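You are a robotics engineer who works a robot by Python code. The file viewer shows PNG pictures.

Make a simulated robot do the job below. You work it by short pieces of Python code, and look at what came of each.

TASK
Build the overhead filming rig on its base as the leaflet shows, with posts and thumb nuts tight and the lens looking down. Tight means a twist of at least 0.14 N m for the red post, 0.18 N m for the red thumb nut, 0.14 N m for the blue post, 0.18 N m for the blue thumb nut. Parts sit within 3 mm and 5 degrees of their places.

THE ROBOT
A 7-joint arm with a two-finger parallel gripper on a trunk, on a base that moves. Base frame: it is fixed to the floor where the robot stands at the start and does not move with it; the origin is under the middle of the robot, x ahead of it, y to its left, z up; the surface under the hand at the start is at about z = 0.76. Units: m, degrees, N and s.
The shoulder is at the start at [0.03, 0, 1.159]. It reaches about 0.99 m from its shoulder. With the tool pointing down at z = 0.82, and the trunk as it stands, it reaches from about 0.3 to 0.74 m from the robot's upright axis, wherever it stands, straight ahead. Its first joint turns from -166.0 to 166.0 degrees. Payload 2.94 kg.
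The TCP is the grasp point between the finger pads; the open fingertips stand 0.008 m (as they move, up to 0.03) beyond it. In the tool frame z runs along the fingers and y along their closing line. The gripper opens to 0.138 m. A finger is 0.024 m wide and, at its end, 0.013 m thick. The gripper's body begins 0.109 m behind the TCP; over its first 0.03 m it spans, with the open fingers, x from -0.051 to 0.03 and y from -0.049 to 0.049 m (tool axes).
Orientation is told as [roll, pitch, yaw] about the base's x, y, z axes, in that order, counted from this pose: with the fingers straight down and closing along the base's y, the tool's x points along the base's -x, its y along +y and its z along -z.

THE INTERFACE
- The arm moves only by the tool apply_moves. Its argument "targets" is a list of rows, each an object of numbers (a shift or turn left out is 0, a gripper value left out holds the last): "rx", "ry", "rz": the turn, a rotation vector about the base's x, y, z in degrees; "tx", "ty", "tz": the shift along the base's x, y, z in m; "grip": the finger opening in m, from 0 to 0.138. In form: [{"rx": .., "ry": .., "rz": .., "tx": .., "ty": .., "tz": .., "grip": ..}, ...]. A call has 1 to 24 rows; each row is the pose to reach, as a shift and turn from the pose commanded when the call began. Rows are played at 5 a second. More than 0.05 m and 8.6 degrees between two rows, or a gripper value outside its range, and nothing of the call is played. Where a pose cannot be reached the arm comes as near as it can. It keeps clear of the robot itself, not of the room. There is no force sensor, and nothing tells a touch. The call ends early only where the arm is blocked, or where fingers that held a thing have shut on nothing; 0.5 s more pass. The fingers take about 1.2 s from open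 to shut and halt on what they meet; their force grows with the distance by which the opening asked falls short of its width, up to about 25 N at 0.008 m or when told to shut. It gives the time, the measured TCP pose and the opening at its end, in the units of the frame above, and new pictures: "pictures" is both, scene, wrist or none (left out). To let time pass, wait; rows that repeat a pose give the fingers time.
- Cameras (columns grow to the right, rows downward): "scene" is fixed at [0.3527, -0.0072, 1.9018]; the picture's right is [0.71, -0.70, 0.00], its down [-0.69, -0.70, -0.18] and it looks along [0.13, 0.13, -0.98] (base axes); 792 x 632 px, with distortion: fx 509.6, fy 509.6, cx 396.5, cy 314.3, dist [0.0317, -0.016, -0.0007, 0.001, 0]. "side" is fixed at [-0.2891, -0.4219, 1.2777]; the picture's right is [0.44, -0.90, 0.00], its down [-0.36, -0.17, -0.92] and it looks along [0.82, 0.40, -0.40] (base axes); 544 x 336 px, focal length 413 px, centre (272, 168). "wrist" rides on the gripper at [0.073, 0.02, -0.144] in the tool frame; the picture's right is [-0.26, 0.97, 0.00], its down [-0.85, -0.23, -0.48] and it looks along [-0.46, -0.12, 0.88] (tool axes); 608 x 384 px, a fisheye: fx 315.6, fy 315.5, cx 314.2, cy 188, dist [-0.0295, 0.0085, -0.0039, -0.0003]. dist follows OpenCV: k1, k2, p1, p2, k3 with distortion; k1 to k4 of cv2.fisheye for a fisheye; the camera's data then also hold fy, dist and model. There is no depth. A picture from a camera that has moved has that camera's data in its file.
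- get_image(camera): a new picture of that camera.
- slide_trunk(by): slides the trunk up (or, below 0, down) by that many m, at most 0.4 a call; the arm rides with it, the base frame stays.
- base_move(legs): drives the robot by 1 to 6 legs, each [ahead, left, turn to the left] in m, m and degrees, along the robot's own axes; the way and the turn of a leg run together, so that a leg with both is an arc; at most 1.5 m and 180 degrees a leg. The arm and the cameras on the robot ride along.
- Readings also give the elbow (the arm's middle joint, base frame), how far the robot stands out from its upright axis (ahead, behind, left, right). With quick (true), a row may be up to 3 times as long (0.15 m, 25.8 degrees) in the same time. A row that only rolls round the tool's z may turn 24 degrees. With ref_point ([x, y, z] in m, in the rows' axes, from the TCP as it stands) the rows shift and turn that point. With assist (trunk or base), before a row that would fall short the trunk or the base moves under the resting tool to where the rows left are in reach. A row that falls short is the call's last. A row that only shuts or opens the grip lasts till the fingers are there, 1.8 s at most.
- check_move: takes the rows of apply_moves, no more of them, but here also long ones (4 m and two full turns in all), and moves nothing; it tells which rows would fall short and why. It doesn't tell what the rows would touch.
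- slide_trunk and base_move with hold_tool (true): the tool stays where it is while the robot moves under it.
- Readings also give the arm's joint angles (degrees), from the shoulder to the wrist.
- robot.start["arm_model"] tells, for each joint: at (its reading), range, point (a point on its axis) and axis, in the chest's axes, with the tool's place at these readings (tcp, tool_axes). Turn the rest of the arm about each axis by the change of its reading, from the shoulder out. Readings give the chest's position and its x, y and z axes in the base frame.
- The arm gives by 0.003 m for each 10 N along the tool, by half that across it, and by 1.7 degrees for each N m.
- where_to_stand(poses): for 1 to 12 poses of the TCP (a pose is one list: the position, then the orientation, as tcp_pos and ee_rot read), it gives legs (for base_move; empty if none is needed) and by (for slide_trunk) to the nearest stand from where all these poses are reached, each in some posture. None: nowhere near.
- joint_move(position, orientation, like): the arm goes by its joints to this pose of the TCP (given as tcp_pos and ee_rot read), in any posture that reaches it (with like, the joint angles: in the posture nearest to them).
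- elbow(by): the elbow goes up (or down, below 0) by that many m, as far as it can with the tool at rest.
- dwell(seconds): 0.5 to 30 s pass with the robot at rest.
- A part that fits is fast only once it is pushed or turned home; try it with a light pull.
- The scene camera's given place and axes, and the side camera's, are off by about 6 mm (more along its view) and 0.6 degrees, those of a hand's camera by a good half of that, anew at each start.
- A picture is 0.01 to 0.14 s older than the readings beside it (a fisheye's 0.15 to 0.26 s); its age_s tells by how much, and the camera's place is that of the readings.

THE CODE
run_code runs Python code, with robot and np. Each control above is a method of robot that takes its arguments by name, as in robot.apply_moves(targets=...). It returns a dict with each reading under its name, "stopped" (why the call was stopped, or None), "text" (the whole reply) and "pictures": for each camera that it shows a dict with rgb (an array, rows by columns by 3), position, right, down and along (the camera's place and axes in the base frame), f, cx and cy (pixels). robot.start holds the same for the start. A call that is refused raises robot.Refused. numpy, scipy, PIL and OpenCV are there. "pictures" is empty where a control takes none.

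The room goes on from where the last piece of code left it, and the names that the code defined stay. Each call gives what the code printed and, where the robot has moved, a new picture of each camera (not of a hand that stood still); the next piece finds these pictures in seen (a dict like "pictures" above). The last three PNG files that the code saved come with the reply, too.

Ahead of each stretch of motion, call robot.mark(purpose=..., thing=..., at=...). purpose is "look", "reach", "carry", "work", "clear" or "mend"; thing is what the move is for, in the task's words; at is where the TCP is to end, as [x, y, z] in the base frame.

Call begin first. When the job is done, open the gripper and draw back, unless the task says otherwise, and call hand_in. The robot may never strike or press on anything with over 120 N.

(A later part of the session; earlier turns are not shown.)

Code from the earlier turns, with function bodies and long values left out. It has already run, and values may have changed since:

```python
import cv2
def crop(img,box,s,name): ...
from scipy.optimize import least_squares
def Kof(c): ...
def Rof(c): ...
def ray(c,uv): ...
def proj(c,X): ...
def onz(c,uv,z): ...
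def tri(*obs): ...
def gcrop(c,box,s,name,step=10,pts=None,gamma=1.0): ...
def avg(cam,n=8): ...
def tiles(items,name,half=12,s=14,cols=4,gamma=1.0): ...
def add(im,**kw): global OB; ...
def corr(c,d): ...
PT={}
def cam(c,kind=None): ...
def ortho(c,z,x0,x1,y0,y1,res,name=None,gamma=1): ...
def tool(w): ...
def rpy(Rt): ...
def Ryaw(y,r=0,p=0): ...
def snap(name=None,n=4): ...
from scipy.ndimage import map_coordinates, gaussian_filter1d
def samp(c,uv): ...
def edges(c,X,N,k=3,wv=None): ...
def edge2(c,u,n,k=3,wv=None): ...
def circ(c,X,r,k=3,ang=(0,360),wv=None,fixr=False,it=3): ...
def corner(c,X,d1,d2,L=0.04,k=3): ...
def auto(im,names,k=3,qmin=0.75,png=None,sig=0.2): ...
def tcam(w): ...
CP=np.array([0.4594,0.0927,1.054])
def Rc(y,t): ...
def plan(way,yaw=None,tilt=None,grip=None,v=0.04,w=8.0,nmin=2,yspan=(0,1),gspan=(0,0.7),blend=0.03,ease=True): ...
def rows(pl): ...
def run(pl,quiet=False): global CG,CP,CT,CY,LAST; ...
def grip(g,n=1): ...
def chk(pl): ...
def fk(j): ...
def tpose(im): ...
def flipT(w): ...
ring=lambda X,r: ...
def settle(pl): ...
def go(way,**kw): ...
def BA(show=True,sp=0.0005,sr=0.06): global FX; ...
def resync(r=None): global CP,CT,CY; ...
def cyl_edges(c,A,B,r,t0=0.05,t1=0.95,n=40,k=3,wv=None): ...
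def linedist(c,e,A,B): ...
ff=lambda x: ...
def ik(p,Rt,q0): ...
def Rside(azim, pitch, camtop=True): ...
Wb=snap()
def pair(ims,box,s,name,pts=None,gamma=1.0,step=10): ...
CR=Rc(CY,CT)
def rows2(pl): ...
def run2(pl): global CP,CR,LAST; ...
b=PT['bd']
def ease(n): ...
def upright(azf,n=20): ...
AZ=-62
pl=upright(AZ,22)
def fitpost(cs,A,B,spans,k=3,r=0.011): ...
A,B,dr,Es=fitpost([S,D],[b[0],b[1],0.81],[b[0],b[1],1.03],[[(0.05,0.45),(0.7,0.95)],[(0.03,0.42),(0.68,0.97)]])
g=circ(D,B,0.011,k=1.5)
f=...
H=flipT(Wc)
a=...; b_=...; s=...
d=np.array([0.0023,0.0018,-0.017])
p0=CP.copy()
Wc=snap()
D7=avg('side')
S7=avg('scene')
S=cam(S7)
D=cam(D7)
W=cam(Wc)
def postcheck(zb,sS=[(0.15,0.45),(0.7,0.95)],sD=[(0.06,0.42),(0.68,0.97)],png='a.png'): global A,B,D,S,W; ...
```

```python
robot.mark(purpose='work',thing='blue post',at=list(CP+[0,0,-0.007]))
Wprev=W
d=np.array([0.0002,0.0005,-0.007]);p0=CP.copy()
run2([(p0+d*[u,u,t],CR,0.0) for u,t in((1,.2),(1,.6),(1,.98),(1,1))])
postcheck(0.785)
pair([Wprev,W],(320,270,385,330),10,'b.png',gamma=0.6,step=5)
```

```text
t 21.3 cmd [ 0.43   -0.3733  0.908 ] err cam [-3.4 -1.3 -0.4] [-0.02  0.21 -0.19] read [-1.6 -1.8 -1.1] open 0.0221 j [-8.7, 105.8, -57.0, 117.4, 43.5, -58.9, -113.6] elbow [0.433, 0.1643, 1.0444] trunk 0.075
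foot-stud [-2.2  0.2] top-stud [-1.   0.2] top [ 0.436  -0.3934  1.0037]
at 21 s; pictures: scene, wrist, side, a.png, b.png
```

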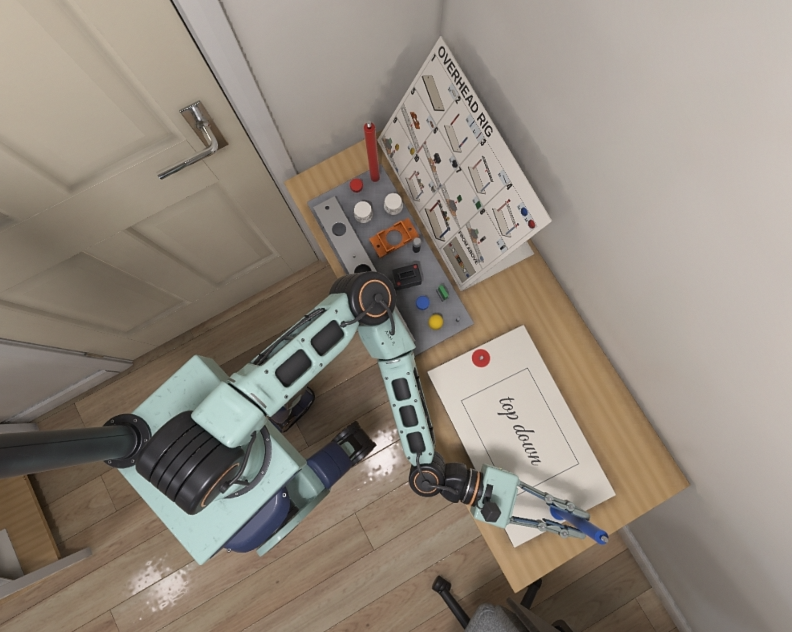

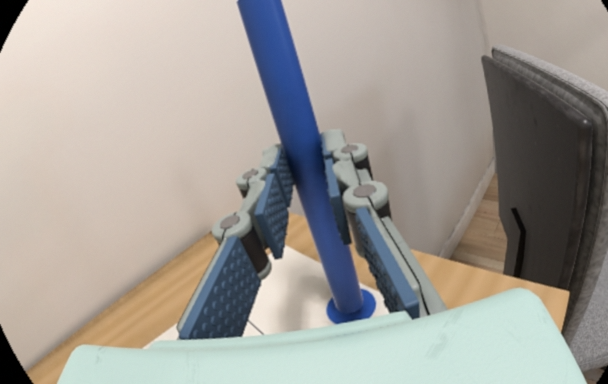

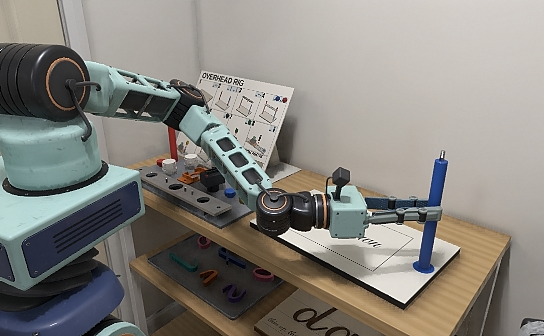

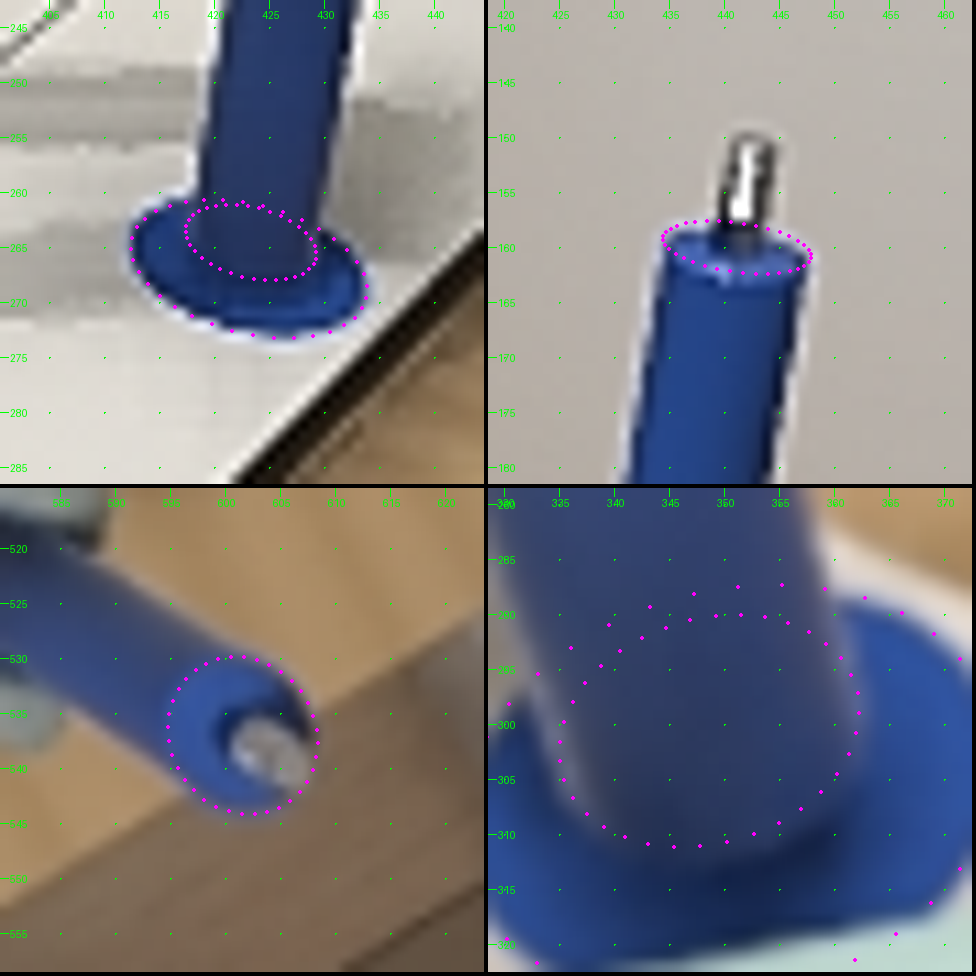

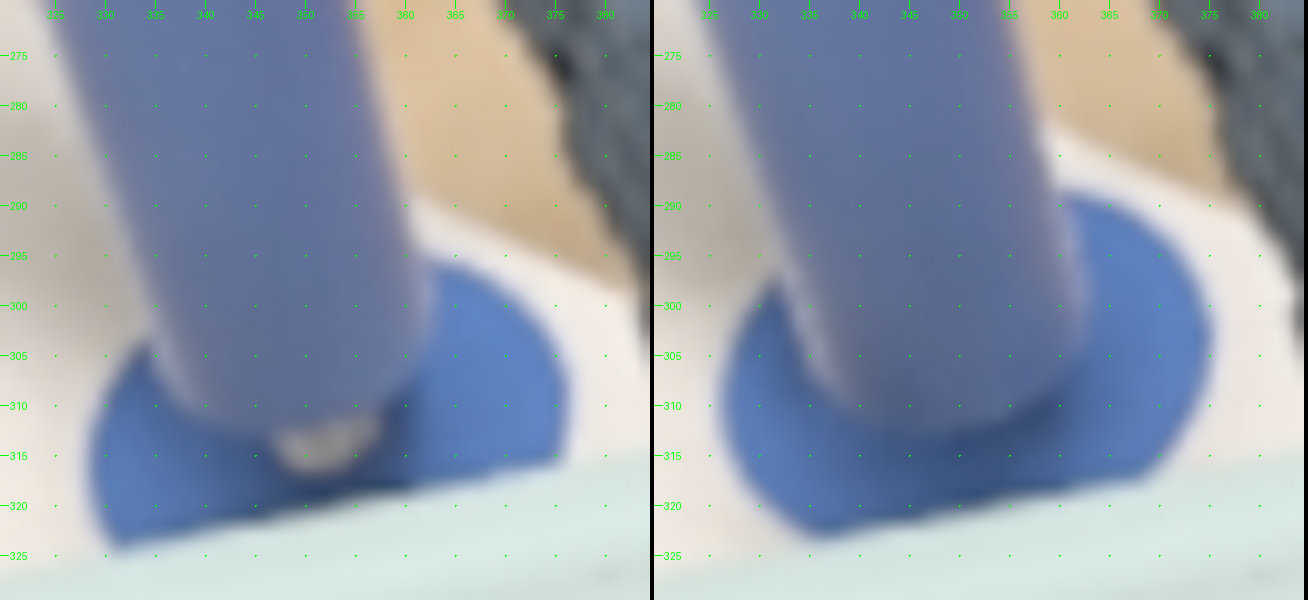

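```python
Wprev=W
ax0=CP+CR@[0,0,0.0205]
pl=[]
for t in ease(13):
    R_=Rside(AZ-62*t,90);pl.append((ax0+[0,0,-0.003*min(1,t*3+0.2)]-R_@[0,0,0.0205],R_,0.0))
pl.append(pl[-1])
print(robot.check_move(targets=rows2(pl))['text'])
robot.mark(purpose='work',thing='blue post',at=list(pl[-1][0]))
run2(pl)
postcheck(0.782)
pair([Wprev,W],(320,270,385,330),10,'b.png',gamma=0.6,step=5)
```

```text
would fall short: row 7, 8, 9, 10, 11, 12, 13, 14 (row 7: joint 7 at its end (1 is at the shoulder); short by 0.002 m and 5.0 degrees; another posture of the arm reaches the last pose; with assist the robot looks for a place from which the rows are in reach)
t 23.0 cmd [ 0.4511 -0.3744  0.905 ] err cam [-13.1   3.4   2.1] [-0.34  0.26 32.26] read [-10.6   3.7   2.2] open 0.0214 j [-9.2, 91.2, -50.0, 102.2, 92.3, -39.3, -173.0] elbow [0.4497, 0.1708, 1.1285] trunk 0.075
foot-stud [1.9 0.3] top-stud [-1.5  0.1] top [ 0.4361 -0.3935  1.0033]
at 23 s; pictures: scene, wrist, side, a.png, b.png
```

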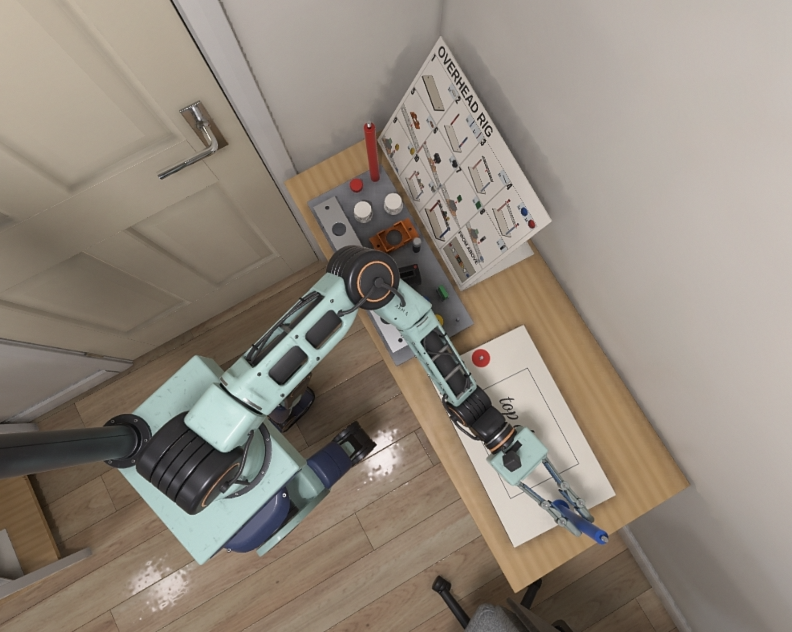

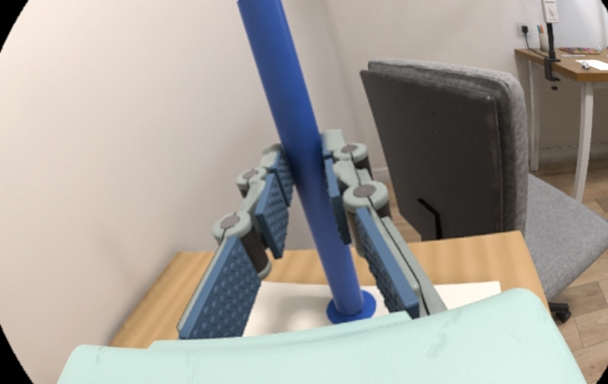

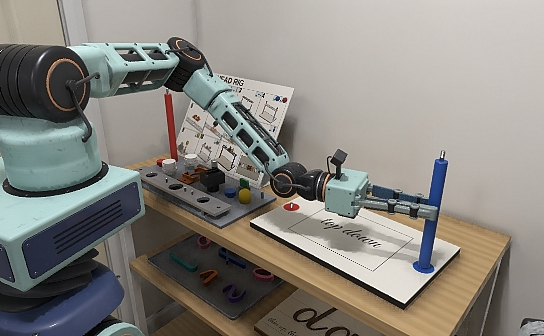

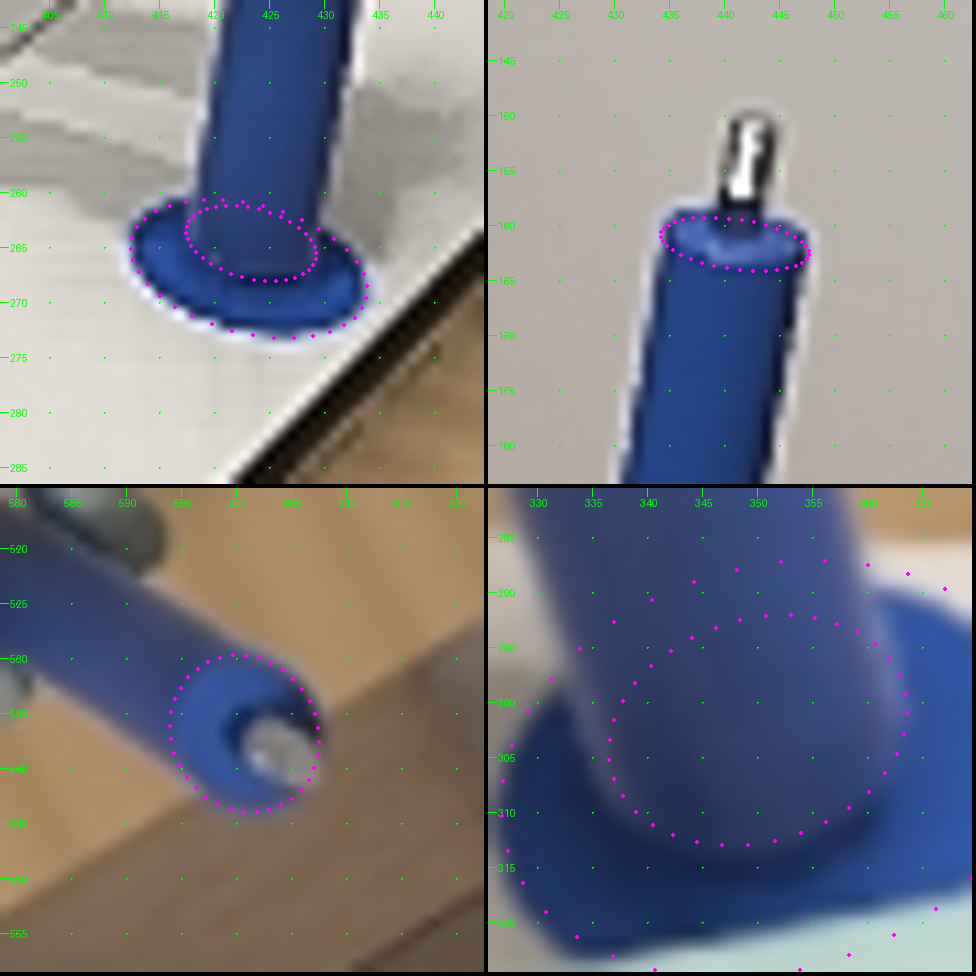

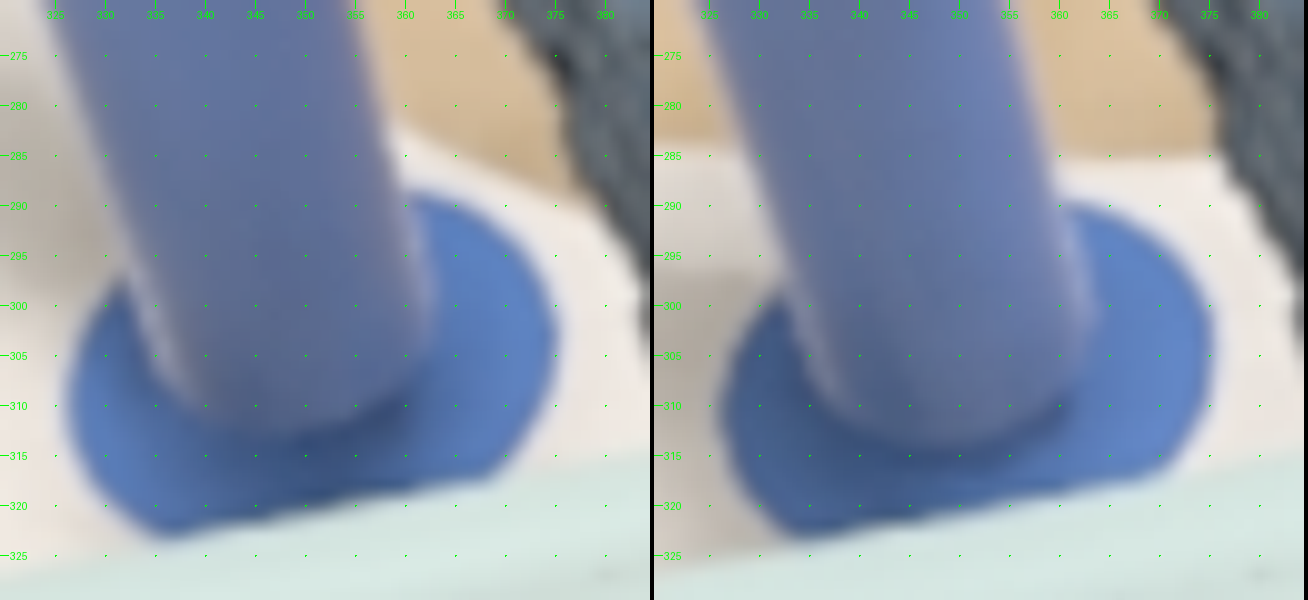

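```python
print(LAST['text'])
p,Rt=tool(LAST['pictures']['wrist']);azn=np.degrees(np.arctan2(Rt[1,2],Rt[0,2]));print(p,azn,Rt)
CR=Rside(azn,90);CP=ax0+[0,0,-0.003]-CR@[0,0,0.0205];print(CP)
top=np.array([b[0],b[1],1.0035])
def regrasp(azf,back=0.0,n=18,pw=1.0):
    pl=[]
    for t in ease(n):
        R_=Rside(azn+(azf-azn)*min(1,t*pw),90*(1-t));g0=CP+CR@[0,0,0.0205];g1=top+[0,0,-0.017]
        pl.append((g0+(g1-g0)*min(1,t*1.6)-R_@[0,0,0.0205],R_,0.055))
    return pl
for azf in(-92,-70,-50,-30):
  for pw in (1,3):
    print(azf,pw,robot.check_move(targets=rows2(regrasp(azf,pw=pw)))['text'])
```

```text
time: 23.0
tcp_pos: [0.4405, -0.3707, 0.9072]
ee_rot: [160.1, 89.6, -111.7]
opening: 0.0214
joint angles: [-9.2, 91.2, -50.0, 102.2, 92.3, -39.3, -173.0]
elbow: [0.4497, 0.1708, 1.1285]
out of reach, approached as far as the arm can: row 7 (row 7: joint 7 at its end (1 is at the shoulder); short by 0.002 m and 5.0 degrees)
joints allow a turn about the tool's z of: [360.0, 0.0]
trunk travel left (down, up): [-0.379, 0.075]
robot x, y, heading: [0.0603, 0.1425, 0.0]
stands out: [0.46, 0.283, 0.283, 0.542]
chest position: [0.0596, 0.1407, 1.158]
chest axes: [[1.0, -0.0001, 0.0005], [0.0001, 1.0, -0.0001], [-0.0005, 0.0001, 1.0]]
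[ 0.438  -0.371   0.9071] -91.73747808053356 [[ 0.0026 -0.9995 -0.0303]
 [ 0.0069  0.0303 -0.9995]
 [ 1.      0.0024  0.007 ]]
[ 0.4403 -0.3709  0.905 ]
-92 1 every row is in reach
-92 3 every row is in reach
-70 1 every row is in reach
-70 3 every row is in reach
-50 1 every row is in reach
-50 3 every row is in reach
-30 1 would fall short: row 18 (row 18: joint 7 at its end (1 is at the shoulder); short by 0.002 m and 3.0 degrees; another posture of the arm reaches the last pose; with assist the robot looks for a place from which the rows are in reach)
-30 3 every row is in reach
at 23 s; pictures: scene, wrist, side
```

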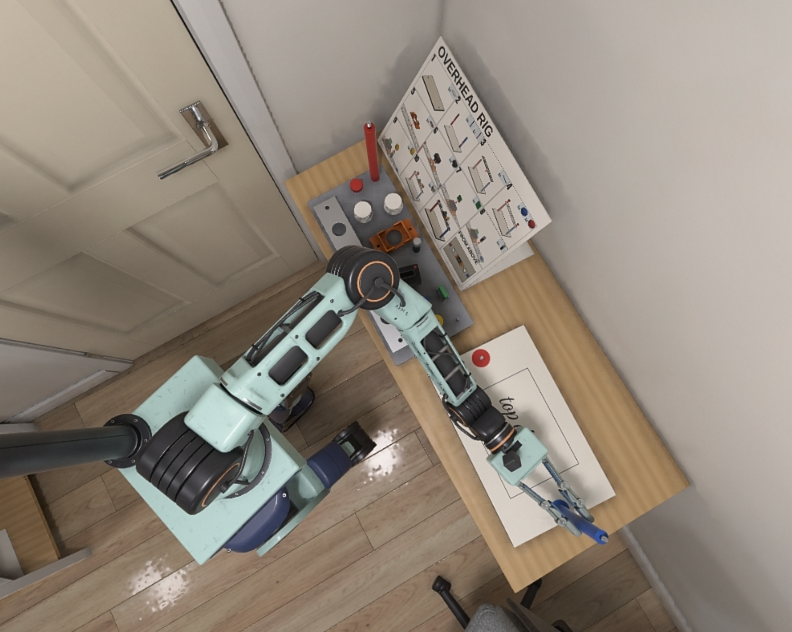

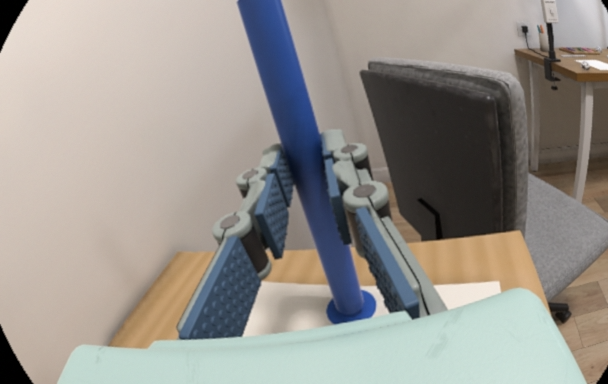

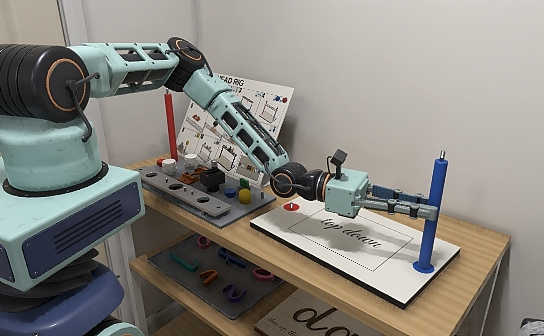

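```python
robot.mark(purpose='mend',thing='blue post',at=[b[0],b[1],1.0])
run2([(CP+[0,0,0.002],CR,None),(CP+[0,0,0.002],CR,0.03)])
postcheck(0.7835)
```

```text
t 23.6 cmd [ 0.4403 -0.3709  0.907 ] err cam [ 0.4  1.2 -1. ] [-0.12 -0.33  0.13] read [ 0.2 -1.   0.9] open 0.0299 j [-8.7, 90.7, -49.5, 102.0, 91.7, -39.7, -172.6] elbow [0.4477, 0.168, 1.1348] trunk 0.075
foot-stud [-2.3  0.1] top-stud [-0.7  0.4] top [ 0.436  -0.3934  1.0035]
at 24 s; pictures: scene, wrist, side, a.png
```

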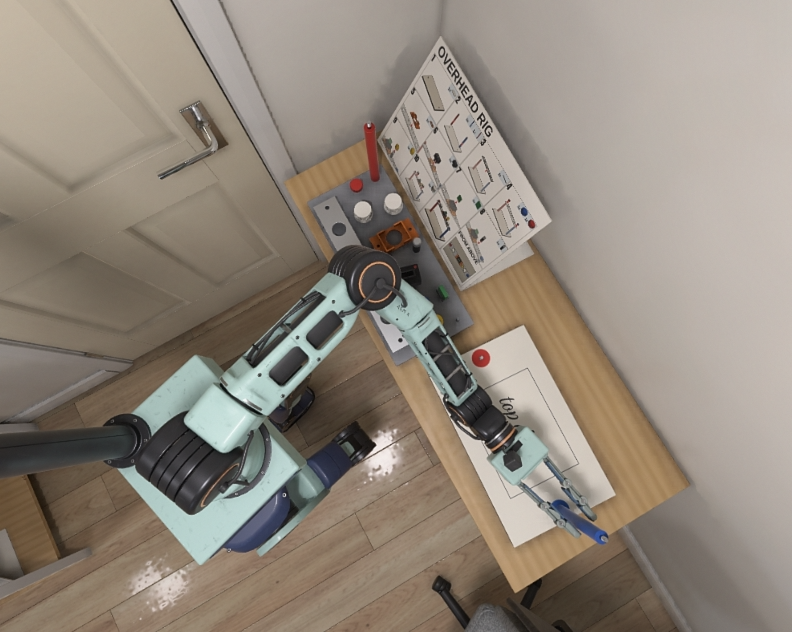

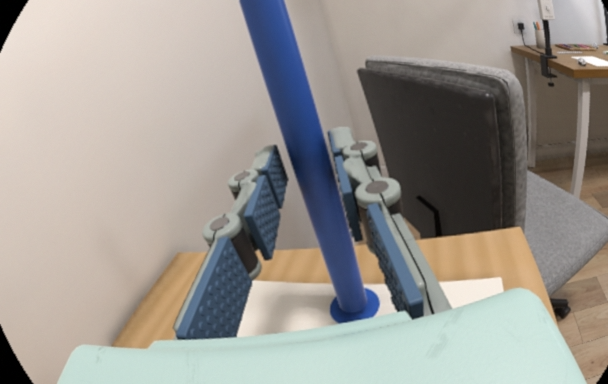

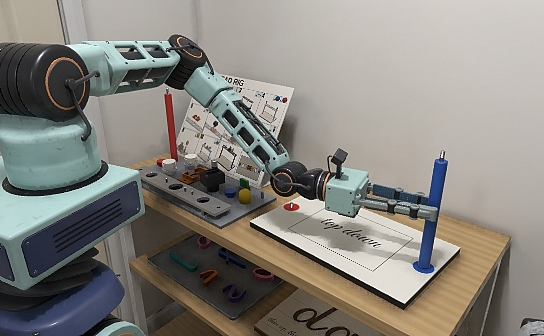

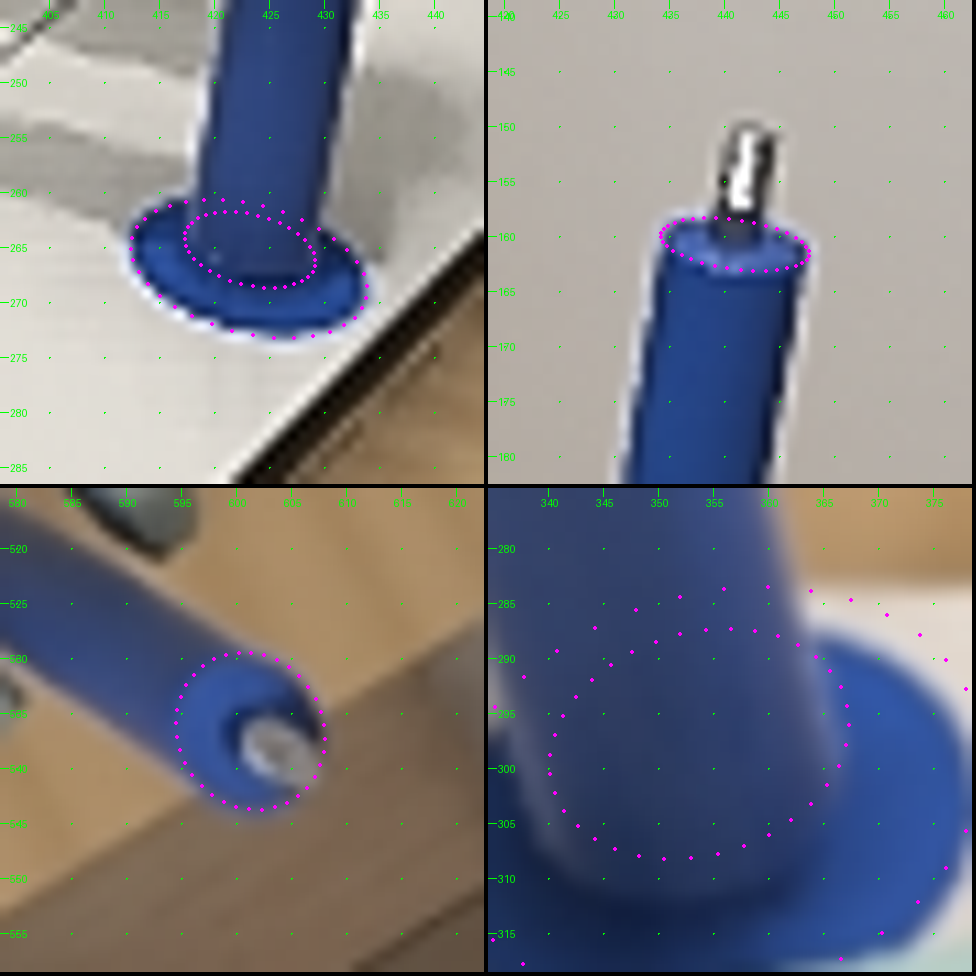

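```python
top=np.array([b[0]-0.0003,b[1]+0.0002,1.0035])
def regrasp2(azm,azf,n=12):
    pl=[];g0=CP+CR@[0,0,0.0205];g1=top+[0,0,-0.017]
    for t in ease(n):
        a=np.interp(t,[0,0.35,1],[azn,azm,azf])
        R_=Rside(a,90*(1-t));pl.append((g0+(g1-g0)*min(1,t*1.6)-R_@[0,0,0.0205],R_,0.06))
    return pl
for azm in(-80,-70,-60,-50,-40,-30):
    pl=regrasp2(azm,-65,18)
    pl+=[(pl[-1][0],Ryaw(115-d),None) for d in(60,120,175,230,280,330)]
    print(azm,robot.check_move(targets=rows2(pl))['text'])
    q=np.array(LAST['joint angles'])
    for p_,R_,g in pl[:18]: q,e=ik(p_,R_,q)
    print('   own ik',q.round(),round(e,4))
```

```text
-80 every row is in reach
   own ik [  57.   49.   -0.   61.    0.   70. -172.] 0.0
-70 every row is in reach
   own ik [  62.   50.   11.   61.   -9.   70. -167.] 0.0
-60 every row is in reach
   own ik [  75.   54.   37.   61.  -30.   74. -157.] 0.0
-50 every row is in reach
   own ik [  31.   63.  -61.   61. -128.  -81.  -16.] 0.0
-40 every row is in reach
   own ik [  28.   69.  -74.   61. -116.  -87.  -20.] 0.0
-30 every row is in reach
   own ik [  27.   75.  -85.   61. -105.  -93.  -22.] 0.0
at 24 s; pictures: scene, wrist, side
```

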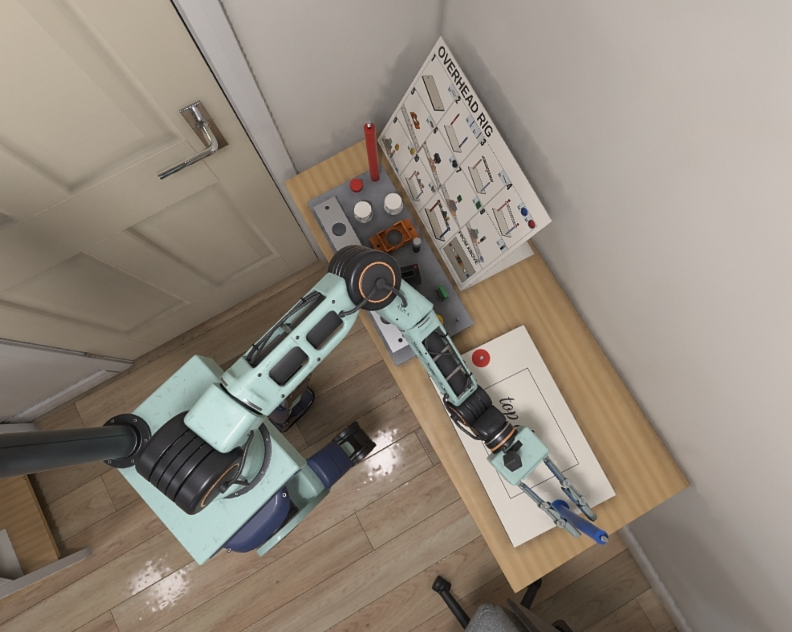

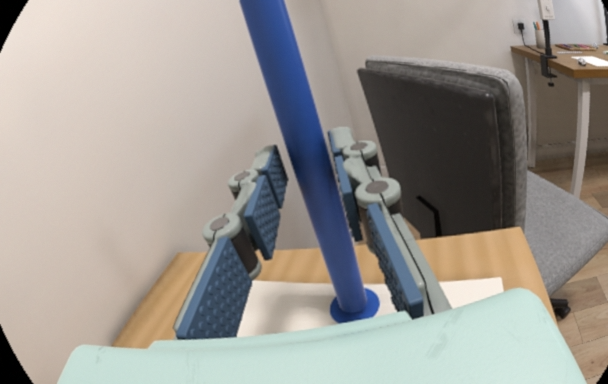

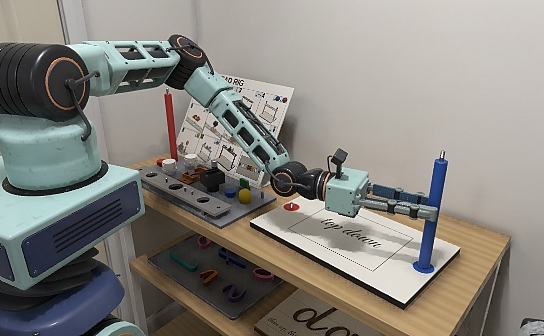

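```python
pl=regrasp2(-68,-66,21);pl=[(p_,R_,0.07) for p_,R_,g in pl]
pl[-2]=(pl[-2][0],pl[-2][1],0.045);pl[-1]=(pl[-1][0],pl[-1][1],0.045);pl.append(pl[-1])
txt=robot.check_move(targets=rows2(pl))['text'];print(txt);assert txt.startswith('every')
run2(pl);CY=114.;CT=np.zeros(2);print(LAST['text'])
W7=snap('W7');H=flipT(W7)
f=circ(H,[0,0,-0.0035],0.011,k=5);print(f['X'],f['r'],f['q'])
gcrop(W7,(250,60,380,230),7,'b.png',pts=np.vstack([f['e'],proj(H,ring([0,0,-0.2235],0.011))]))
```

```text
every row is in reach
t 28.1 cmd [ 0.4368 -0.3935  1.007 ] err cam [-1.7 -0.7  0.6] [ 0.45 -0.2  -0.13] read [-0.4 -1.2  0.6] open 0.0449 j [66.9, 51.0, 19.5, 60.2, -15.5, 71.3, -163.1] elbow [0.2188, -0.1285, 1.3604] trunk 0.075
time: 28.1
tcp_pos: [0.4364, -0.3947, 1.0076]
ee_rot: [-0.2, -0.2, 113.9]
opening: 0.0449
joint angles: [66.9, 51.0, 19.5, 60.2, -15.5, 71.3, -163.1]
elbow: [0.2188, -0.1285, 1.3604]
joints allow a turn about the tool's z of: [360.0, -10.0]
trunk travel left (down, up): [-0.379, 0.075]
robot x, y, heading: [0.0603, 0.1425, 0.0]
stands out: [0.431, 0.283, 0.283, 0.631]
chest position: [0.0615, 0.1404, 1.1594]
chest axes: [[1.0, 0.0, -0.0001], [0.0, 1.0, 0.0002], [0.0001, -0.0002, 1.0]]
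tool [ 0.4352 -0.3942  1.0076] [ -0.37  -0.33 113.87]
[-0.0006 -0.0023 -0.0035] 0.01081299176104951 0.6166666666666667
at 28 s; pictures: scene, wrist, side, b.png
```

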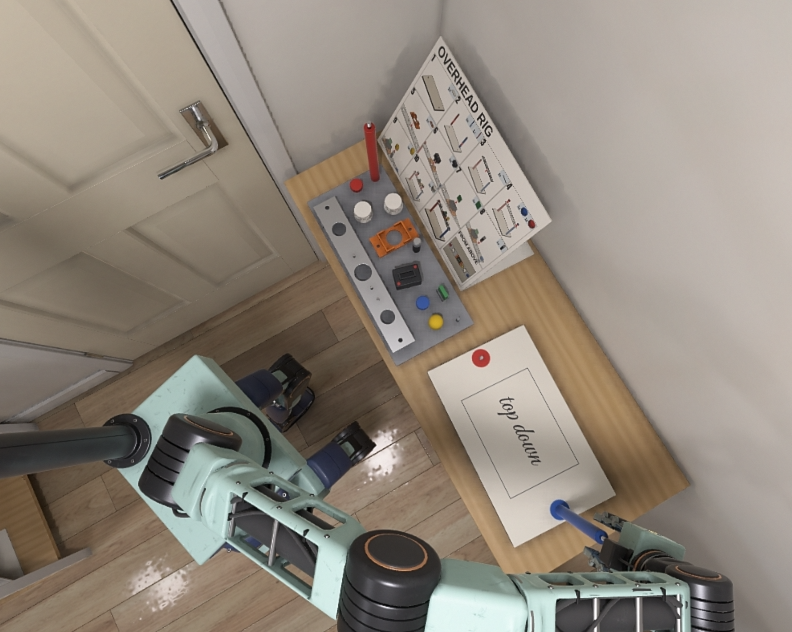

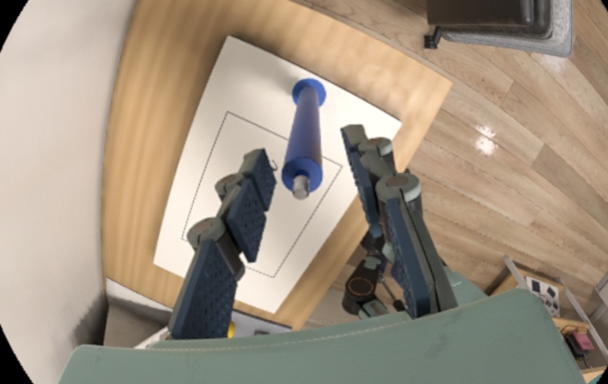

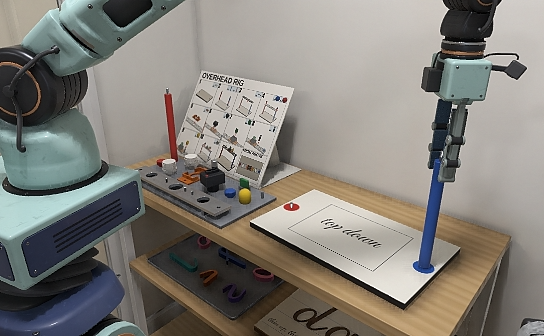

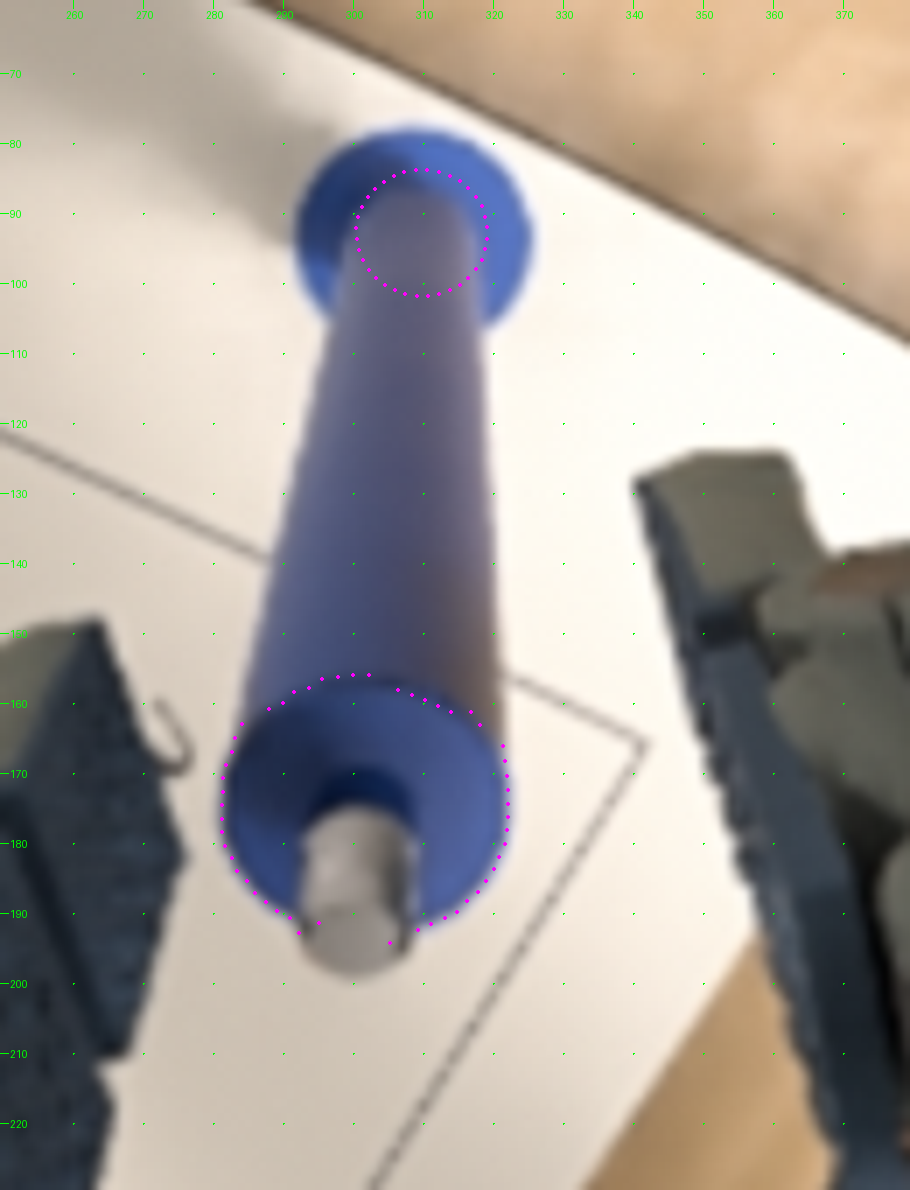

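```python
Dref=D  # post released, 30 deg turned
def shift(c0,c1,box,mask=None):
    a=np.asarray(c0['rgb'],np.float32);bb=np.asarray(c1['rgb'],np.float32)
    X,Y=np.meshgrid(np.arange(box[0],box[2]),np.arange(box[1],box[3]))
    a=cv2.GaussianBlur(a,(0,0),0.7);bb=cv2.GaussianBlur(bb,(0,0),0.7);t=a[Y,X]
    def f(x):
        v=np.stack([map_coordinates(bb[...,k],[Y+x[1],X+x[0]],order=3) for k in range(3)],-1)
        return (v*x[2]+x[3]-t).ravel()
    best=min((least_squares(f,[0,y0,1,0],loss='soft_l1',f_scale=8) for y0 in(0,2)),key=lambda s:s.cost)
    return best.x[:2],np.std(best.fun)
CT=np.array([0.4,-0.2])
t=CP+[0.002,0.0004,0]
robot.mark(purpose='work',thing='blue post',at=list(t))
run([(t,CY,np.zeros(2),0.032),(t,CY,np.zeros(2),0.0)])
CP=np.array([top[0],top[1],CP[2]])   # re-reference: the hand is now on the post's axis
def twist(deg,dz,w=20,g=None):
    pl=plan(CP+[0,0,dz],yaw=CY+deg,w=w,grip=g)
    txt=robot.check_move(targets=rows(pl))['text']
    assert txt.startswith('every'),txt
    return run(pl)
def inhand(z=-0.0035,r=0.011):
    w=avg('wrist',4);f=circ(flipT(w),[0,0,z],r,k=4);print('in hand',(f['X']*1000).round(1),round(f['r']*1000,1),round(f['q'],2));return w
w0=inhand()
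try:
    twist(-114,-0.001)
except robot.Refused as e: print('refused',e)
w1=inhand();D8=avg('side');pair([Dref,D8],(425,140,460,175),18,'a.png',step=5)
print(shift(Dref,D8,(439,147,446,158)))
```

```text
t 29.0 cmd [ 0.4388 -0.3931  1.007 ] 114.0 err cam [-1.1 -0.7  1.2] [-0.33 -0.1  -0.07] read [-0.1 -0.1  0.6] [0.2, 0.3, 114.0] open 0.0219 j [66.5, 50.8, 19.3, 60.6, -15.9, 70.7, -162.7] trunk 0.075
in hand [ 0.7  0.5 -3.5] 10.8 0.47
t 31.1 cmd [ 0.4368 -0.3935  1.006 ] 0.0 err cam [-0.8  0.5 -0.2] [ 0.13  0.46 -0.1 ] read [ 1.2  0.2 -1. ] [0.3, 0.3, -0.1] open 0.0219 j [55.1, 50.0, -3.6, 60.0, 2.6, 70.5, -58.2] trunk 0.075
in hand [ 1.   0.2 -3.5] 10.5 0.48
(array([0.0364, 0.1091]), np.float64(8.550387831106473))
at 31 s; pictures: scene, wrist, side, a.png
```

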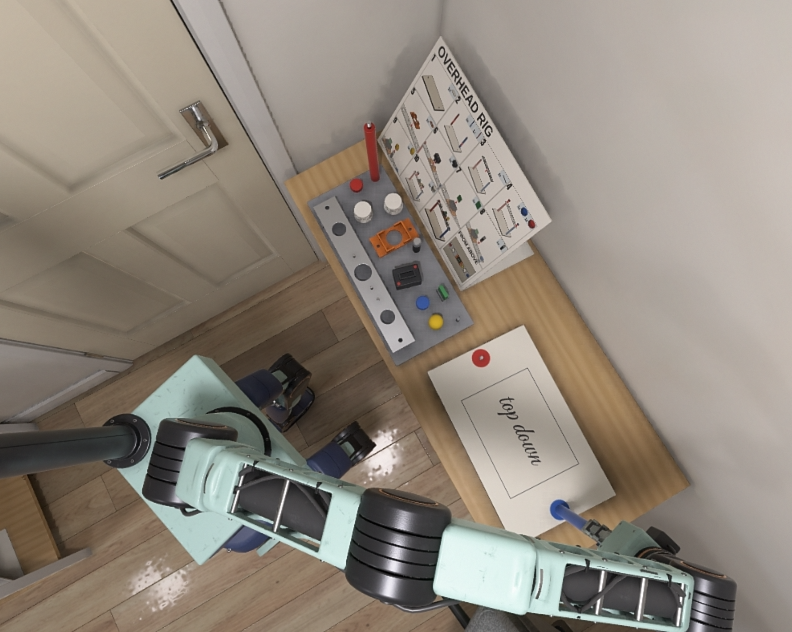

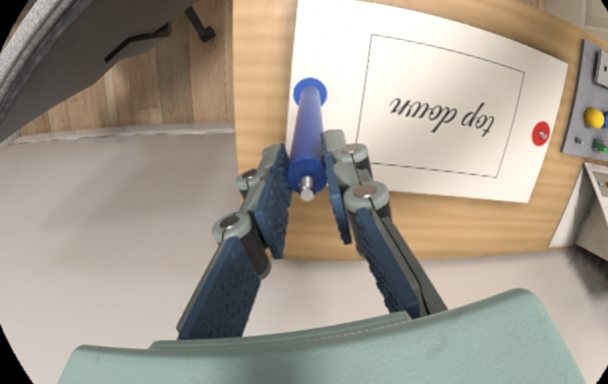

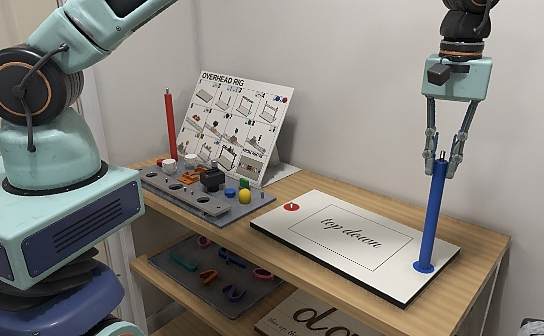

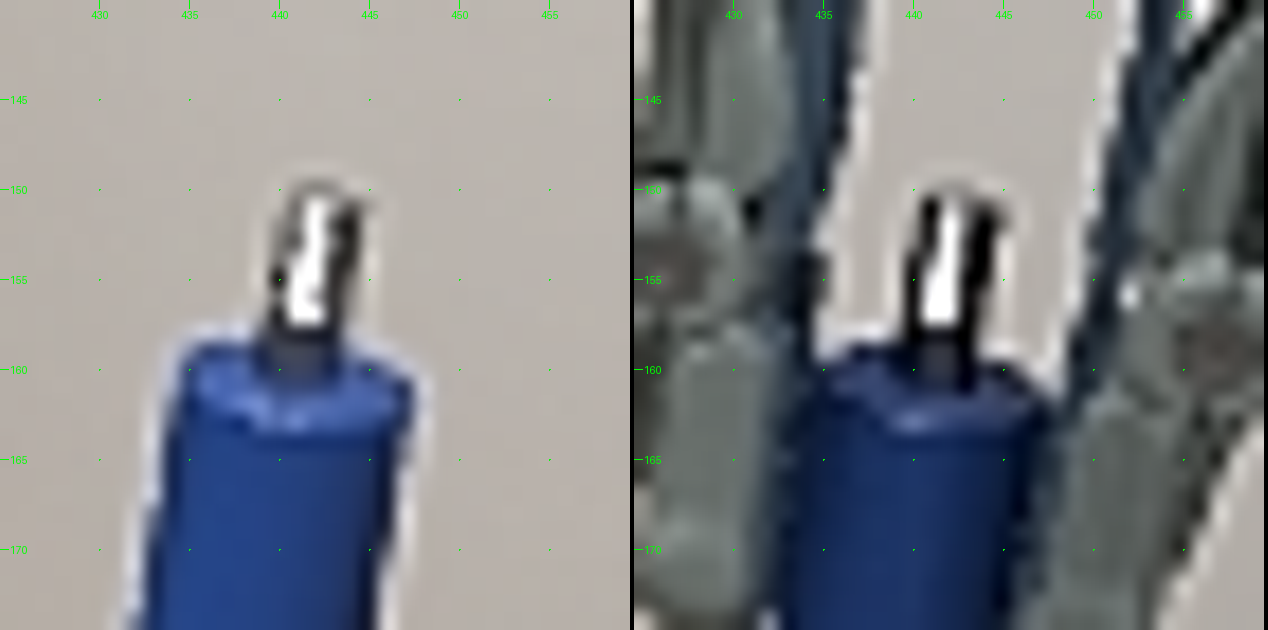

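```python
twist(-180,-0.001,w=22)
w1=inhand();D9=avg('side');pair([Dref,D8,D9],(428,140,456,175),16,'a.png',step=5)
print(shift(D8,D9,(437,147,446,166)))
def basecheck():
    S=cam(avg('scene',2));D=cam(avg('side',2));out=[]
    for n,c,c0 in(('cFR',D,cam('D')),('cNR',D,cam('D')),('cNL',D,cam('D')),('cFL',D,cam('D'))):
        u=proj(c,PT[n]).round().astype(int);out.append(shift(c0,c,(u[0]-5,u[1]-5,u[0]+6,u[1]+6))[0].round(2))
    print('base corners px',out)
basecheck()
```

```text
t 33.6 cmd [ 0.4368 -0.3935  1.005 ] -180.0 err cam [2.6 0.2 2. ] [-0.02 -0.63 -0.14] read [1.2 0.9 0.3] [0.0, 0.5, -179.9] open 0.0219 j [38.4, 54.7, -38.8, 60.8, 32.7, 74.0, 106.7] trunk 0.075
in hand [ 0.9  0.1 -3.5] 10.7 0.53
(array([-0.0082,  0.3151]), np.float64(9.539890493599547))
base corners px [array([0.09, 0.12]), array([-0.02,  0.01]), array([ 0., -0.]), array([ 0.  , -0.01])]
at 34 s; pictures: scene, wrist, side, a.png
```

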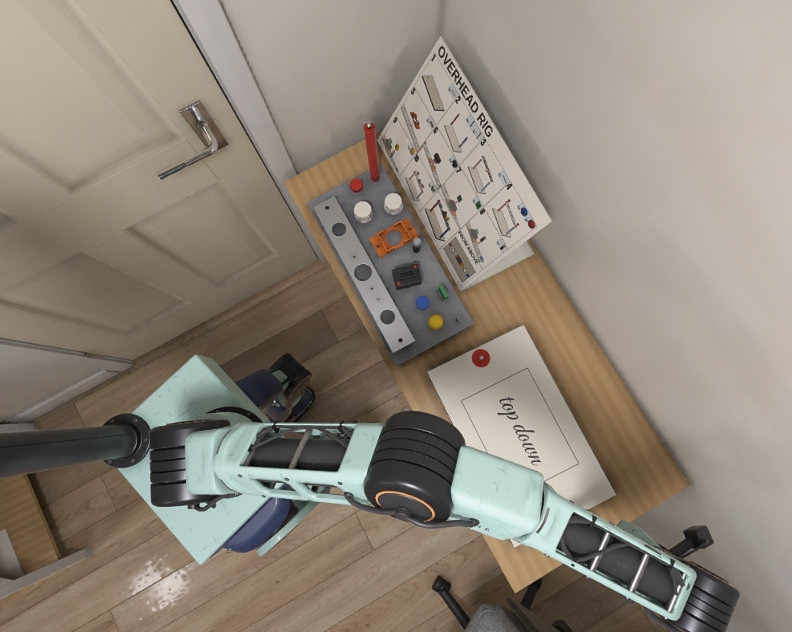

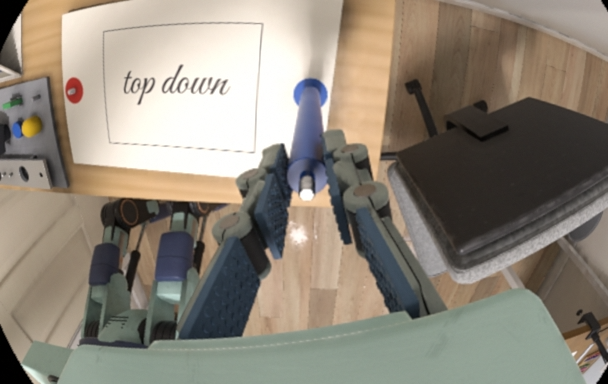

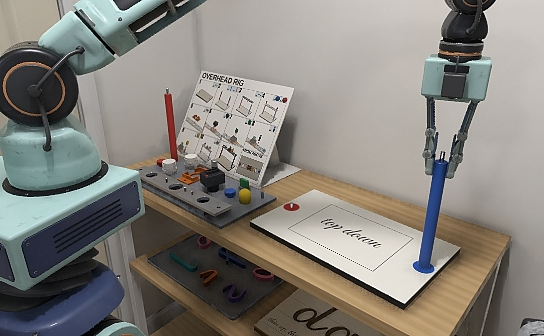

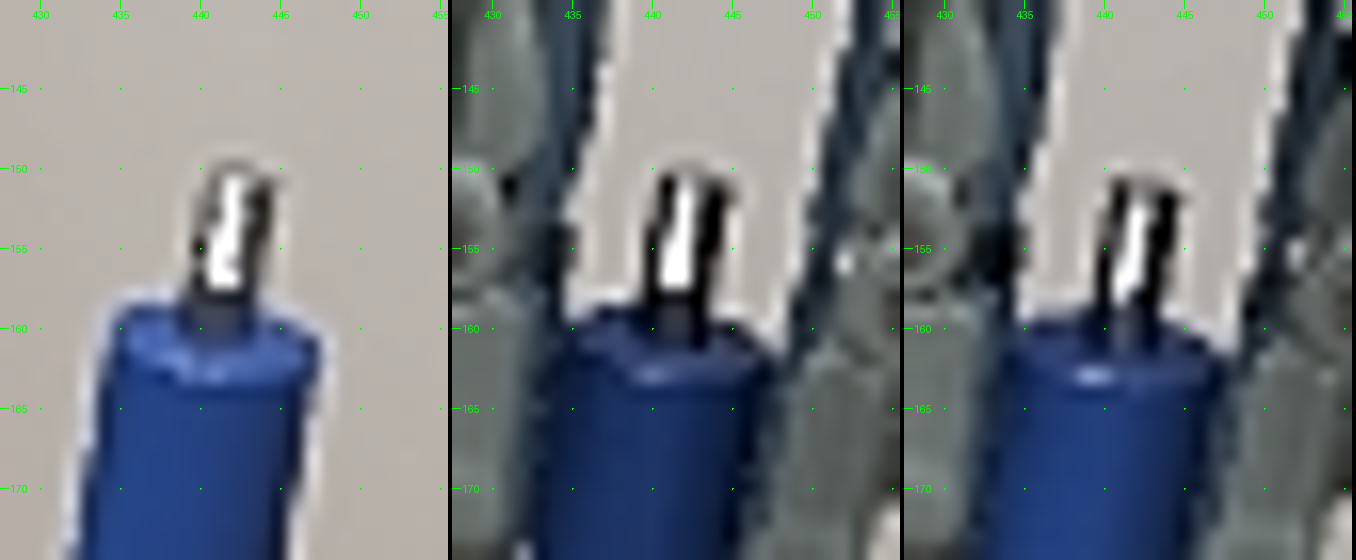

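```python
def spin(deg,dz=0,g=None,pre=None,post=None,w=23.5):
    # roll about the tool's axis; pre/post: a grip-only row before/after
    n=int(np.ceil(abs(deg)/w))
    while True:
        k=np.arange(n)+.5;sp=np.minimum(1,np.minimum(k,n-k)/1.5);f=np.cumsum(sp)/sp.sum()
        if abs(deg)*sp.max()/sp.sum()<=w:break
        n+=1
    pl=[(CP+[0,0,dz*t],CY+deg*t,CT,g if g is not None else pre) for t in f]
    if pre is not None: pl=[(CP,CY,CT,pre)]+pl
    if post is not None: pl.append((pl[-1][0],pl[-1][1],CT,post))
    txt=robot.check_move(targets=rows(pl))['text']
    assert txt.startswith('every'),txt
    return run(pl)
spin(-55,0)
spin(355,0,pre=0.036,post=0.0)
w0=inhand()
spin(-355,-0.0013)
w0=inhand();basecheck()
```

```text
t 34.8 cmd [ 0.4368 -0.3935  1.005 ] -235.0 err cam [ 0.8 -0.9  1.4] [-0.33 -0.43  0.17] read [ 1.7 -0.5  0.8] [-0.1, 0.4, 125.0] open 0.0219 j [34.7, 57.4, -48.0, 61.0, 40.3, 76.2, 158.2] trunk 0.075
t 39.7 cmd [ 0.4368 -0.3935  1.005 ] 120.0 err cam [1.2 1.3 0.4] [-0.17  0.16 -0.06] read [ 2.4  0.7 -0.3] [0.3, 0.2, 119.9] open 0.0219 j [66.6, 50.9, 19.7, 60.8, -16.4, 70.7, -168.3] trunk 0.075
in hand [-0.1  0.5 -3.5] 10.8 0.47
t 43.5 cmd [ 0.4368 -0.3935  1.0037] -235.0 err cam [1.4 0.8 1.5] [-0.1  -0.29 -0.11] read [2.5 0.7 0.5] [-0.1, 0.3, 124.9] open 0.0219 j [34.3, 58.0, -49.2, 61.0, 41.5, 76.6, 157.9] trunk 0.075
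in hand [ 0.2  0.1 -3.5] 10.6 0.53
base corners px [array([0.04, 0.22]), array([ 0.  , -0.01]), array([0.02, 0.02]), array([ 0.  , -0.04])]
at 43 s; pictures: scene, wrist, side
```

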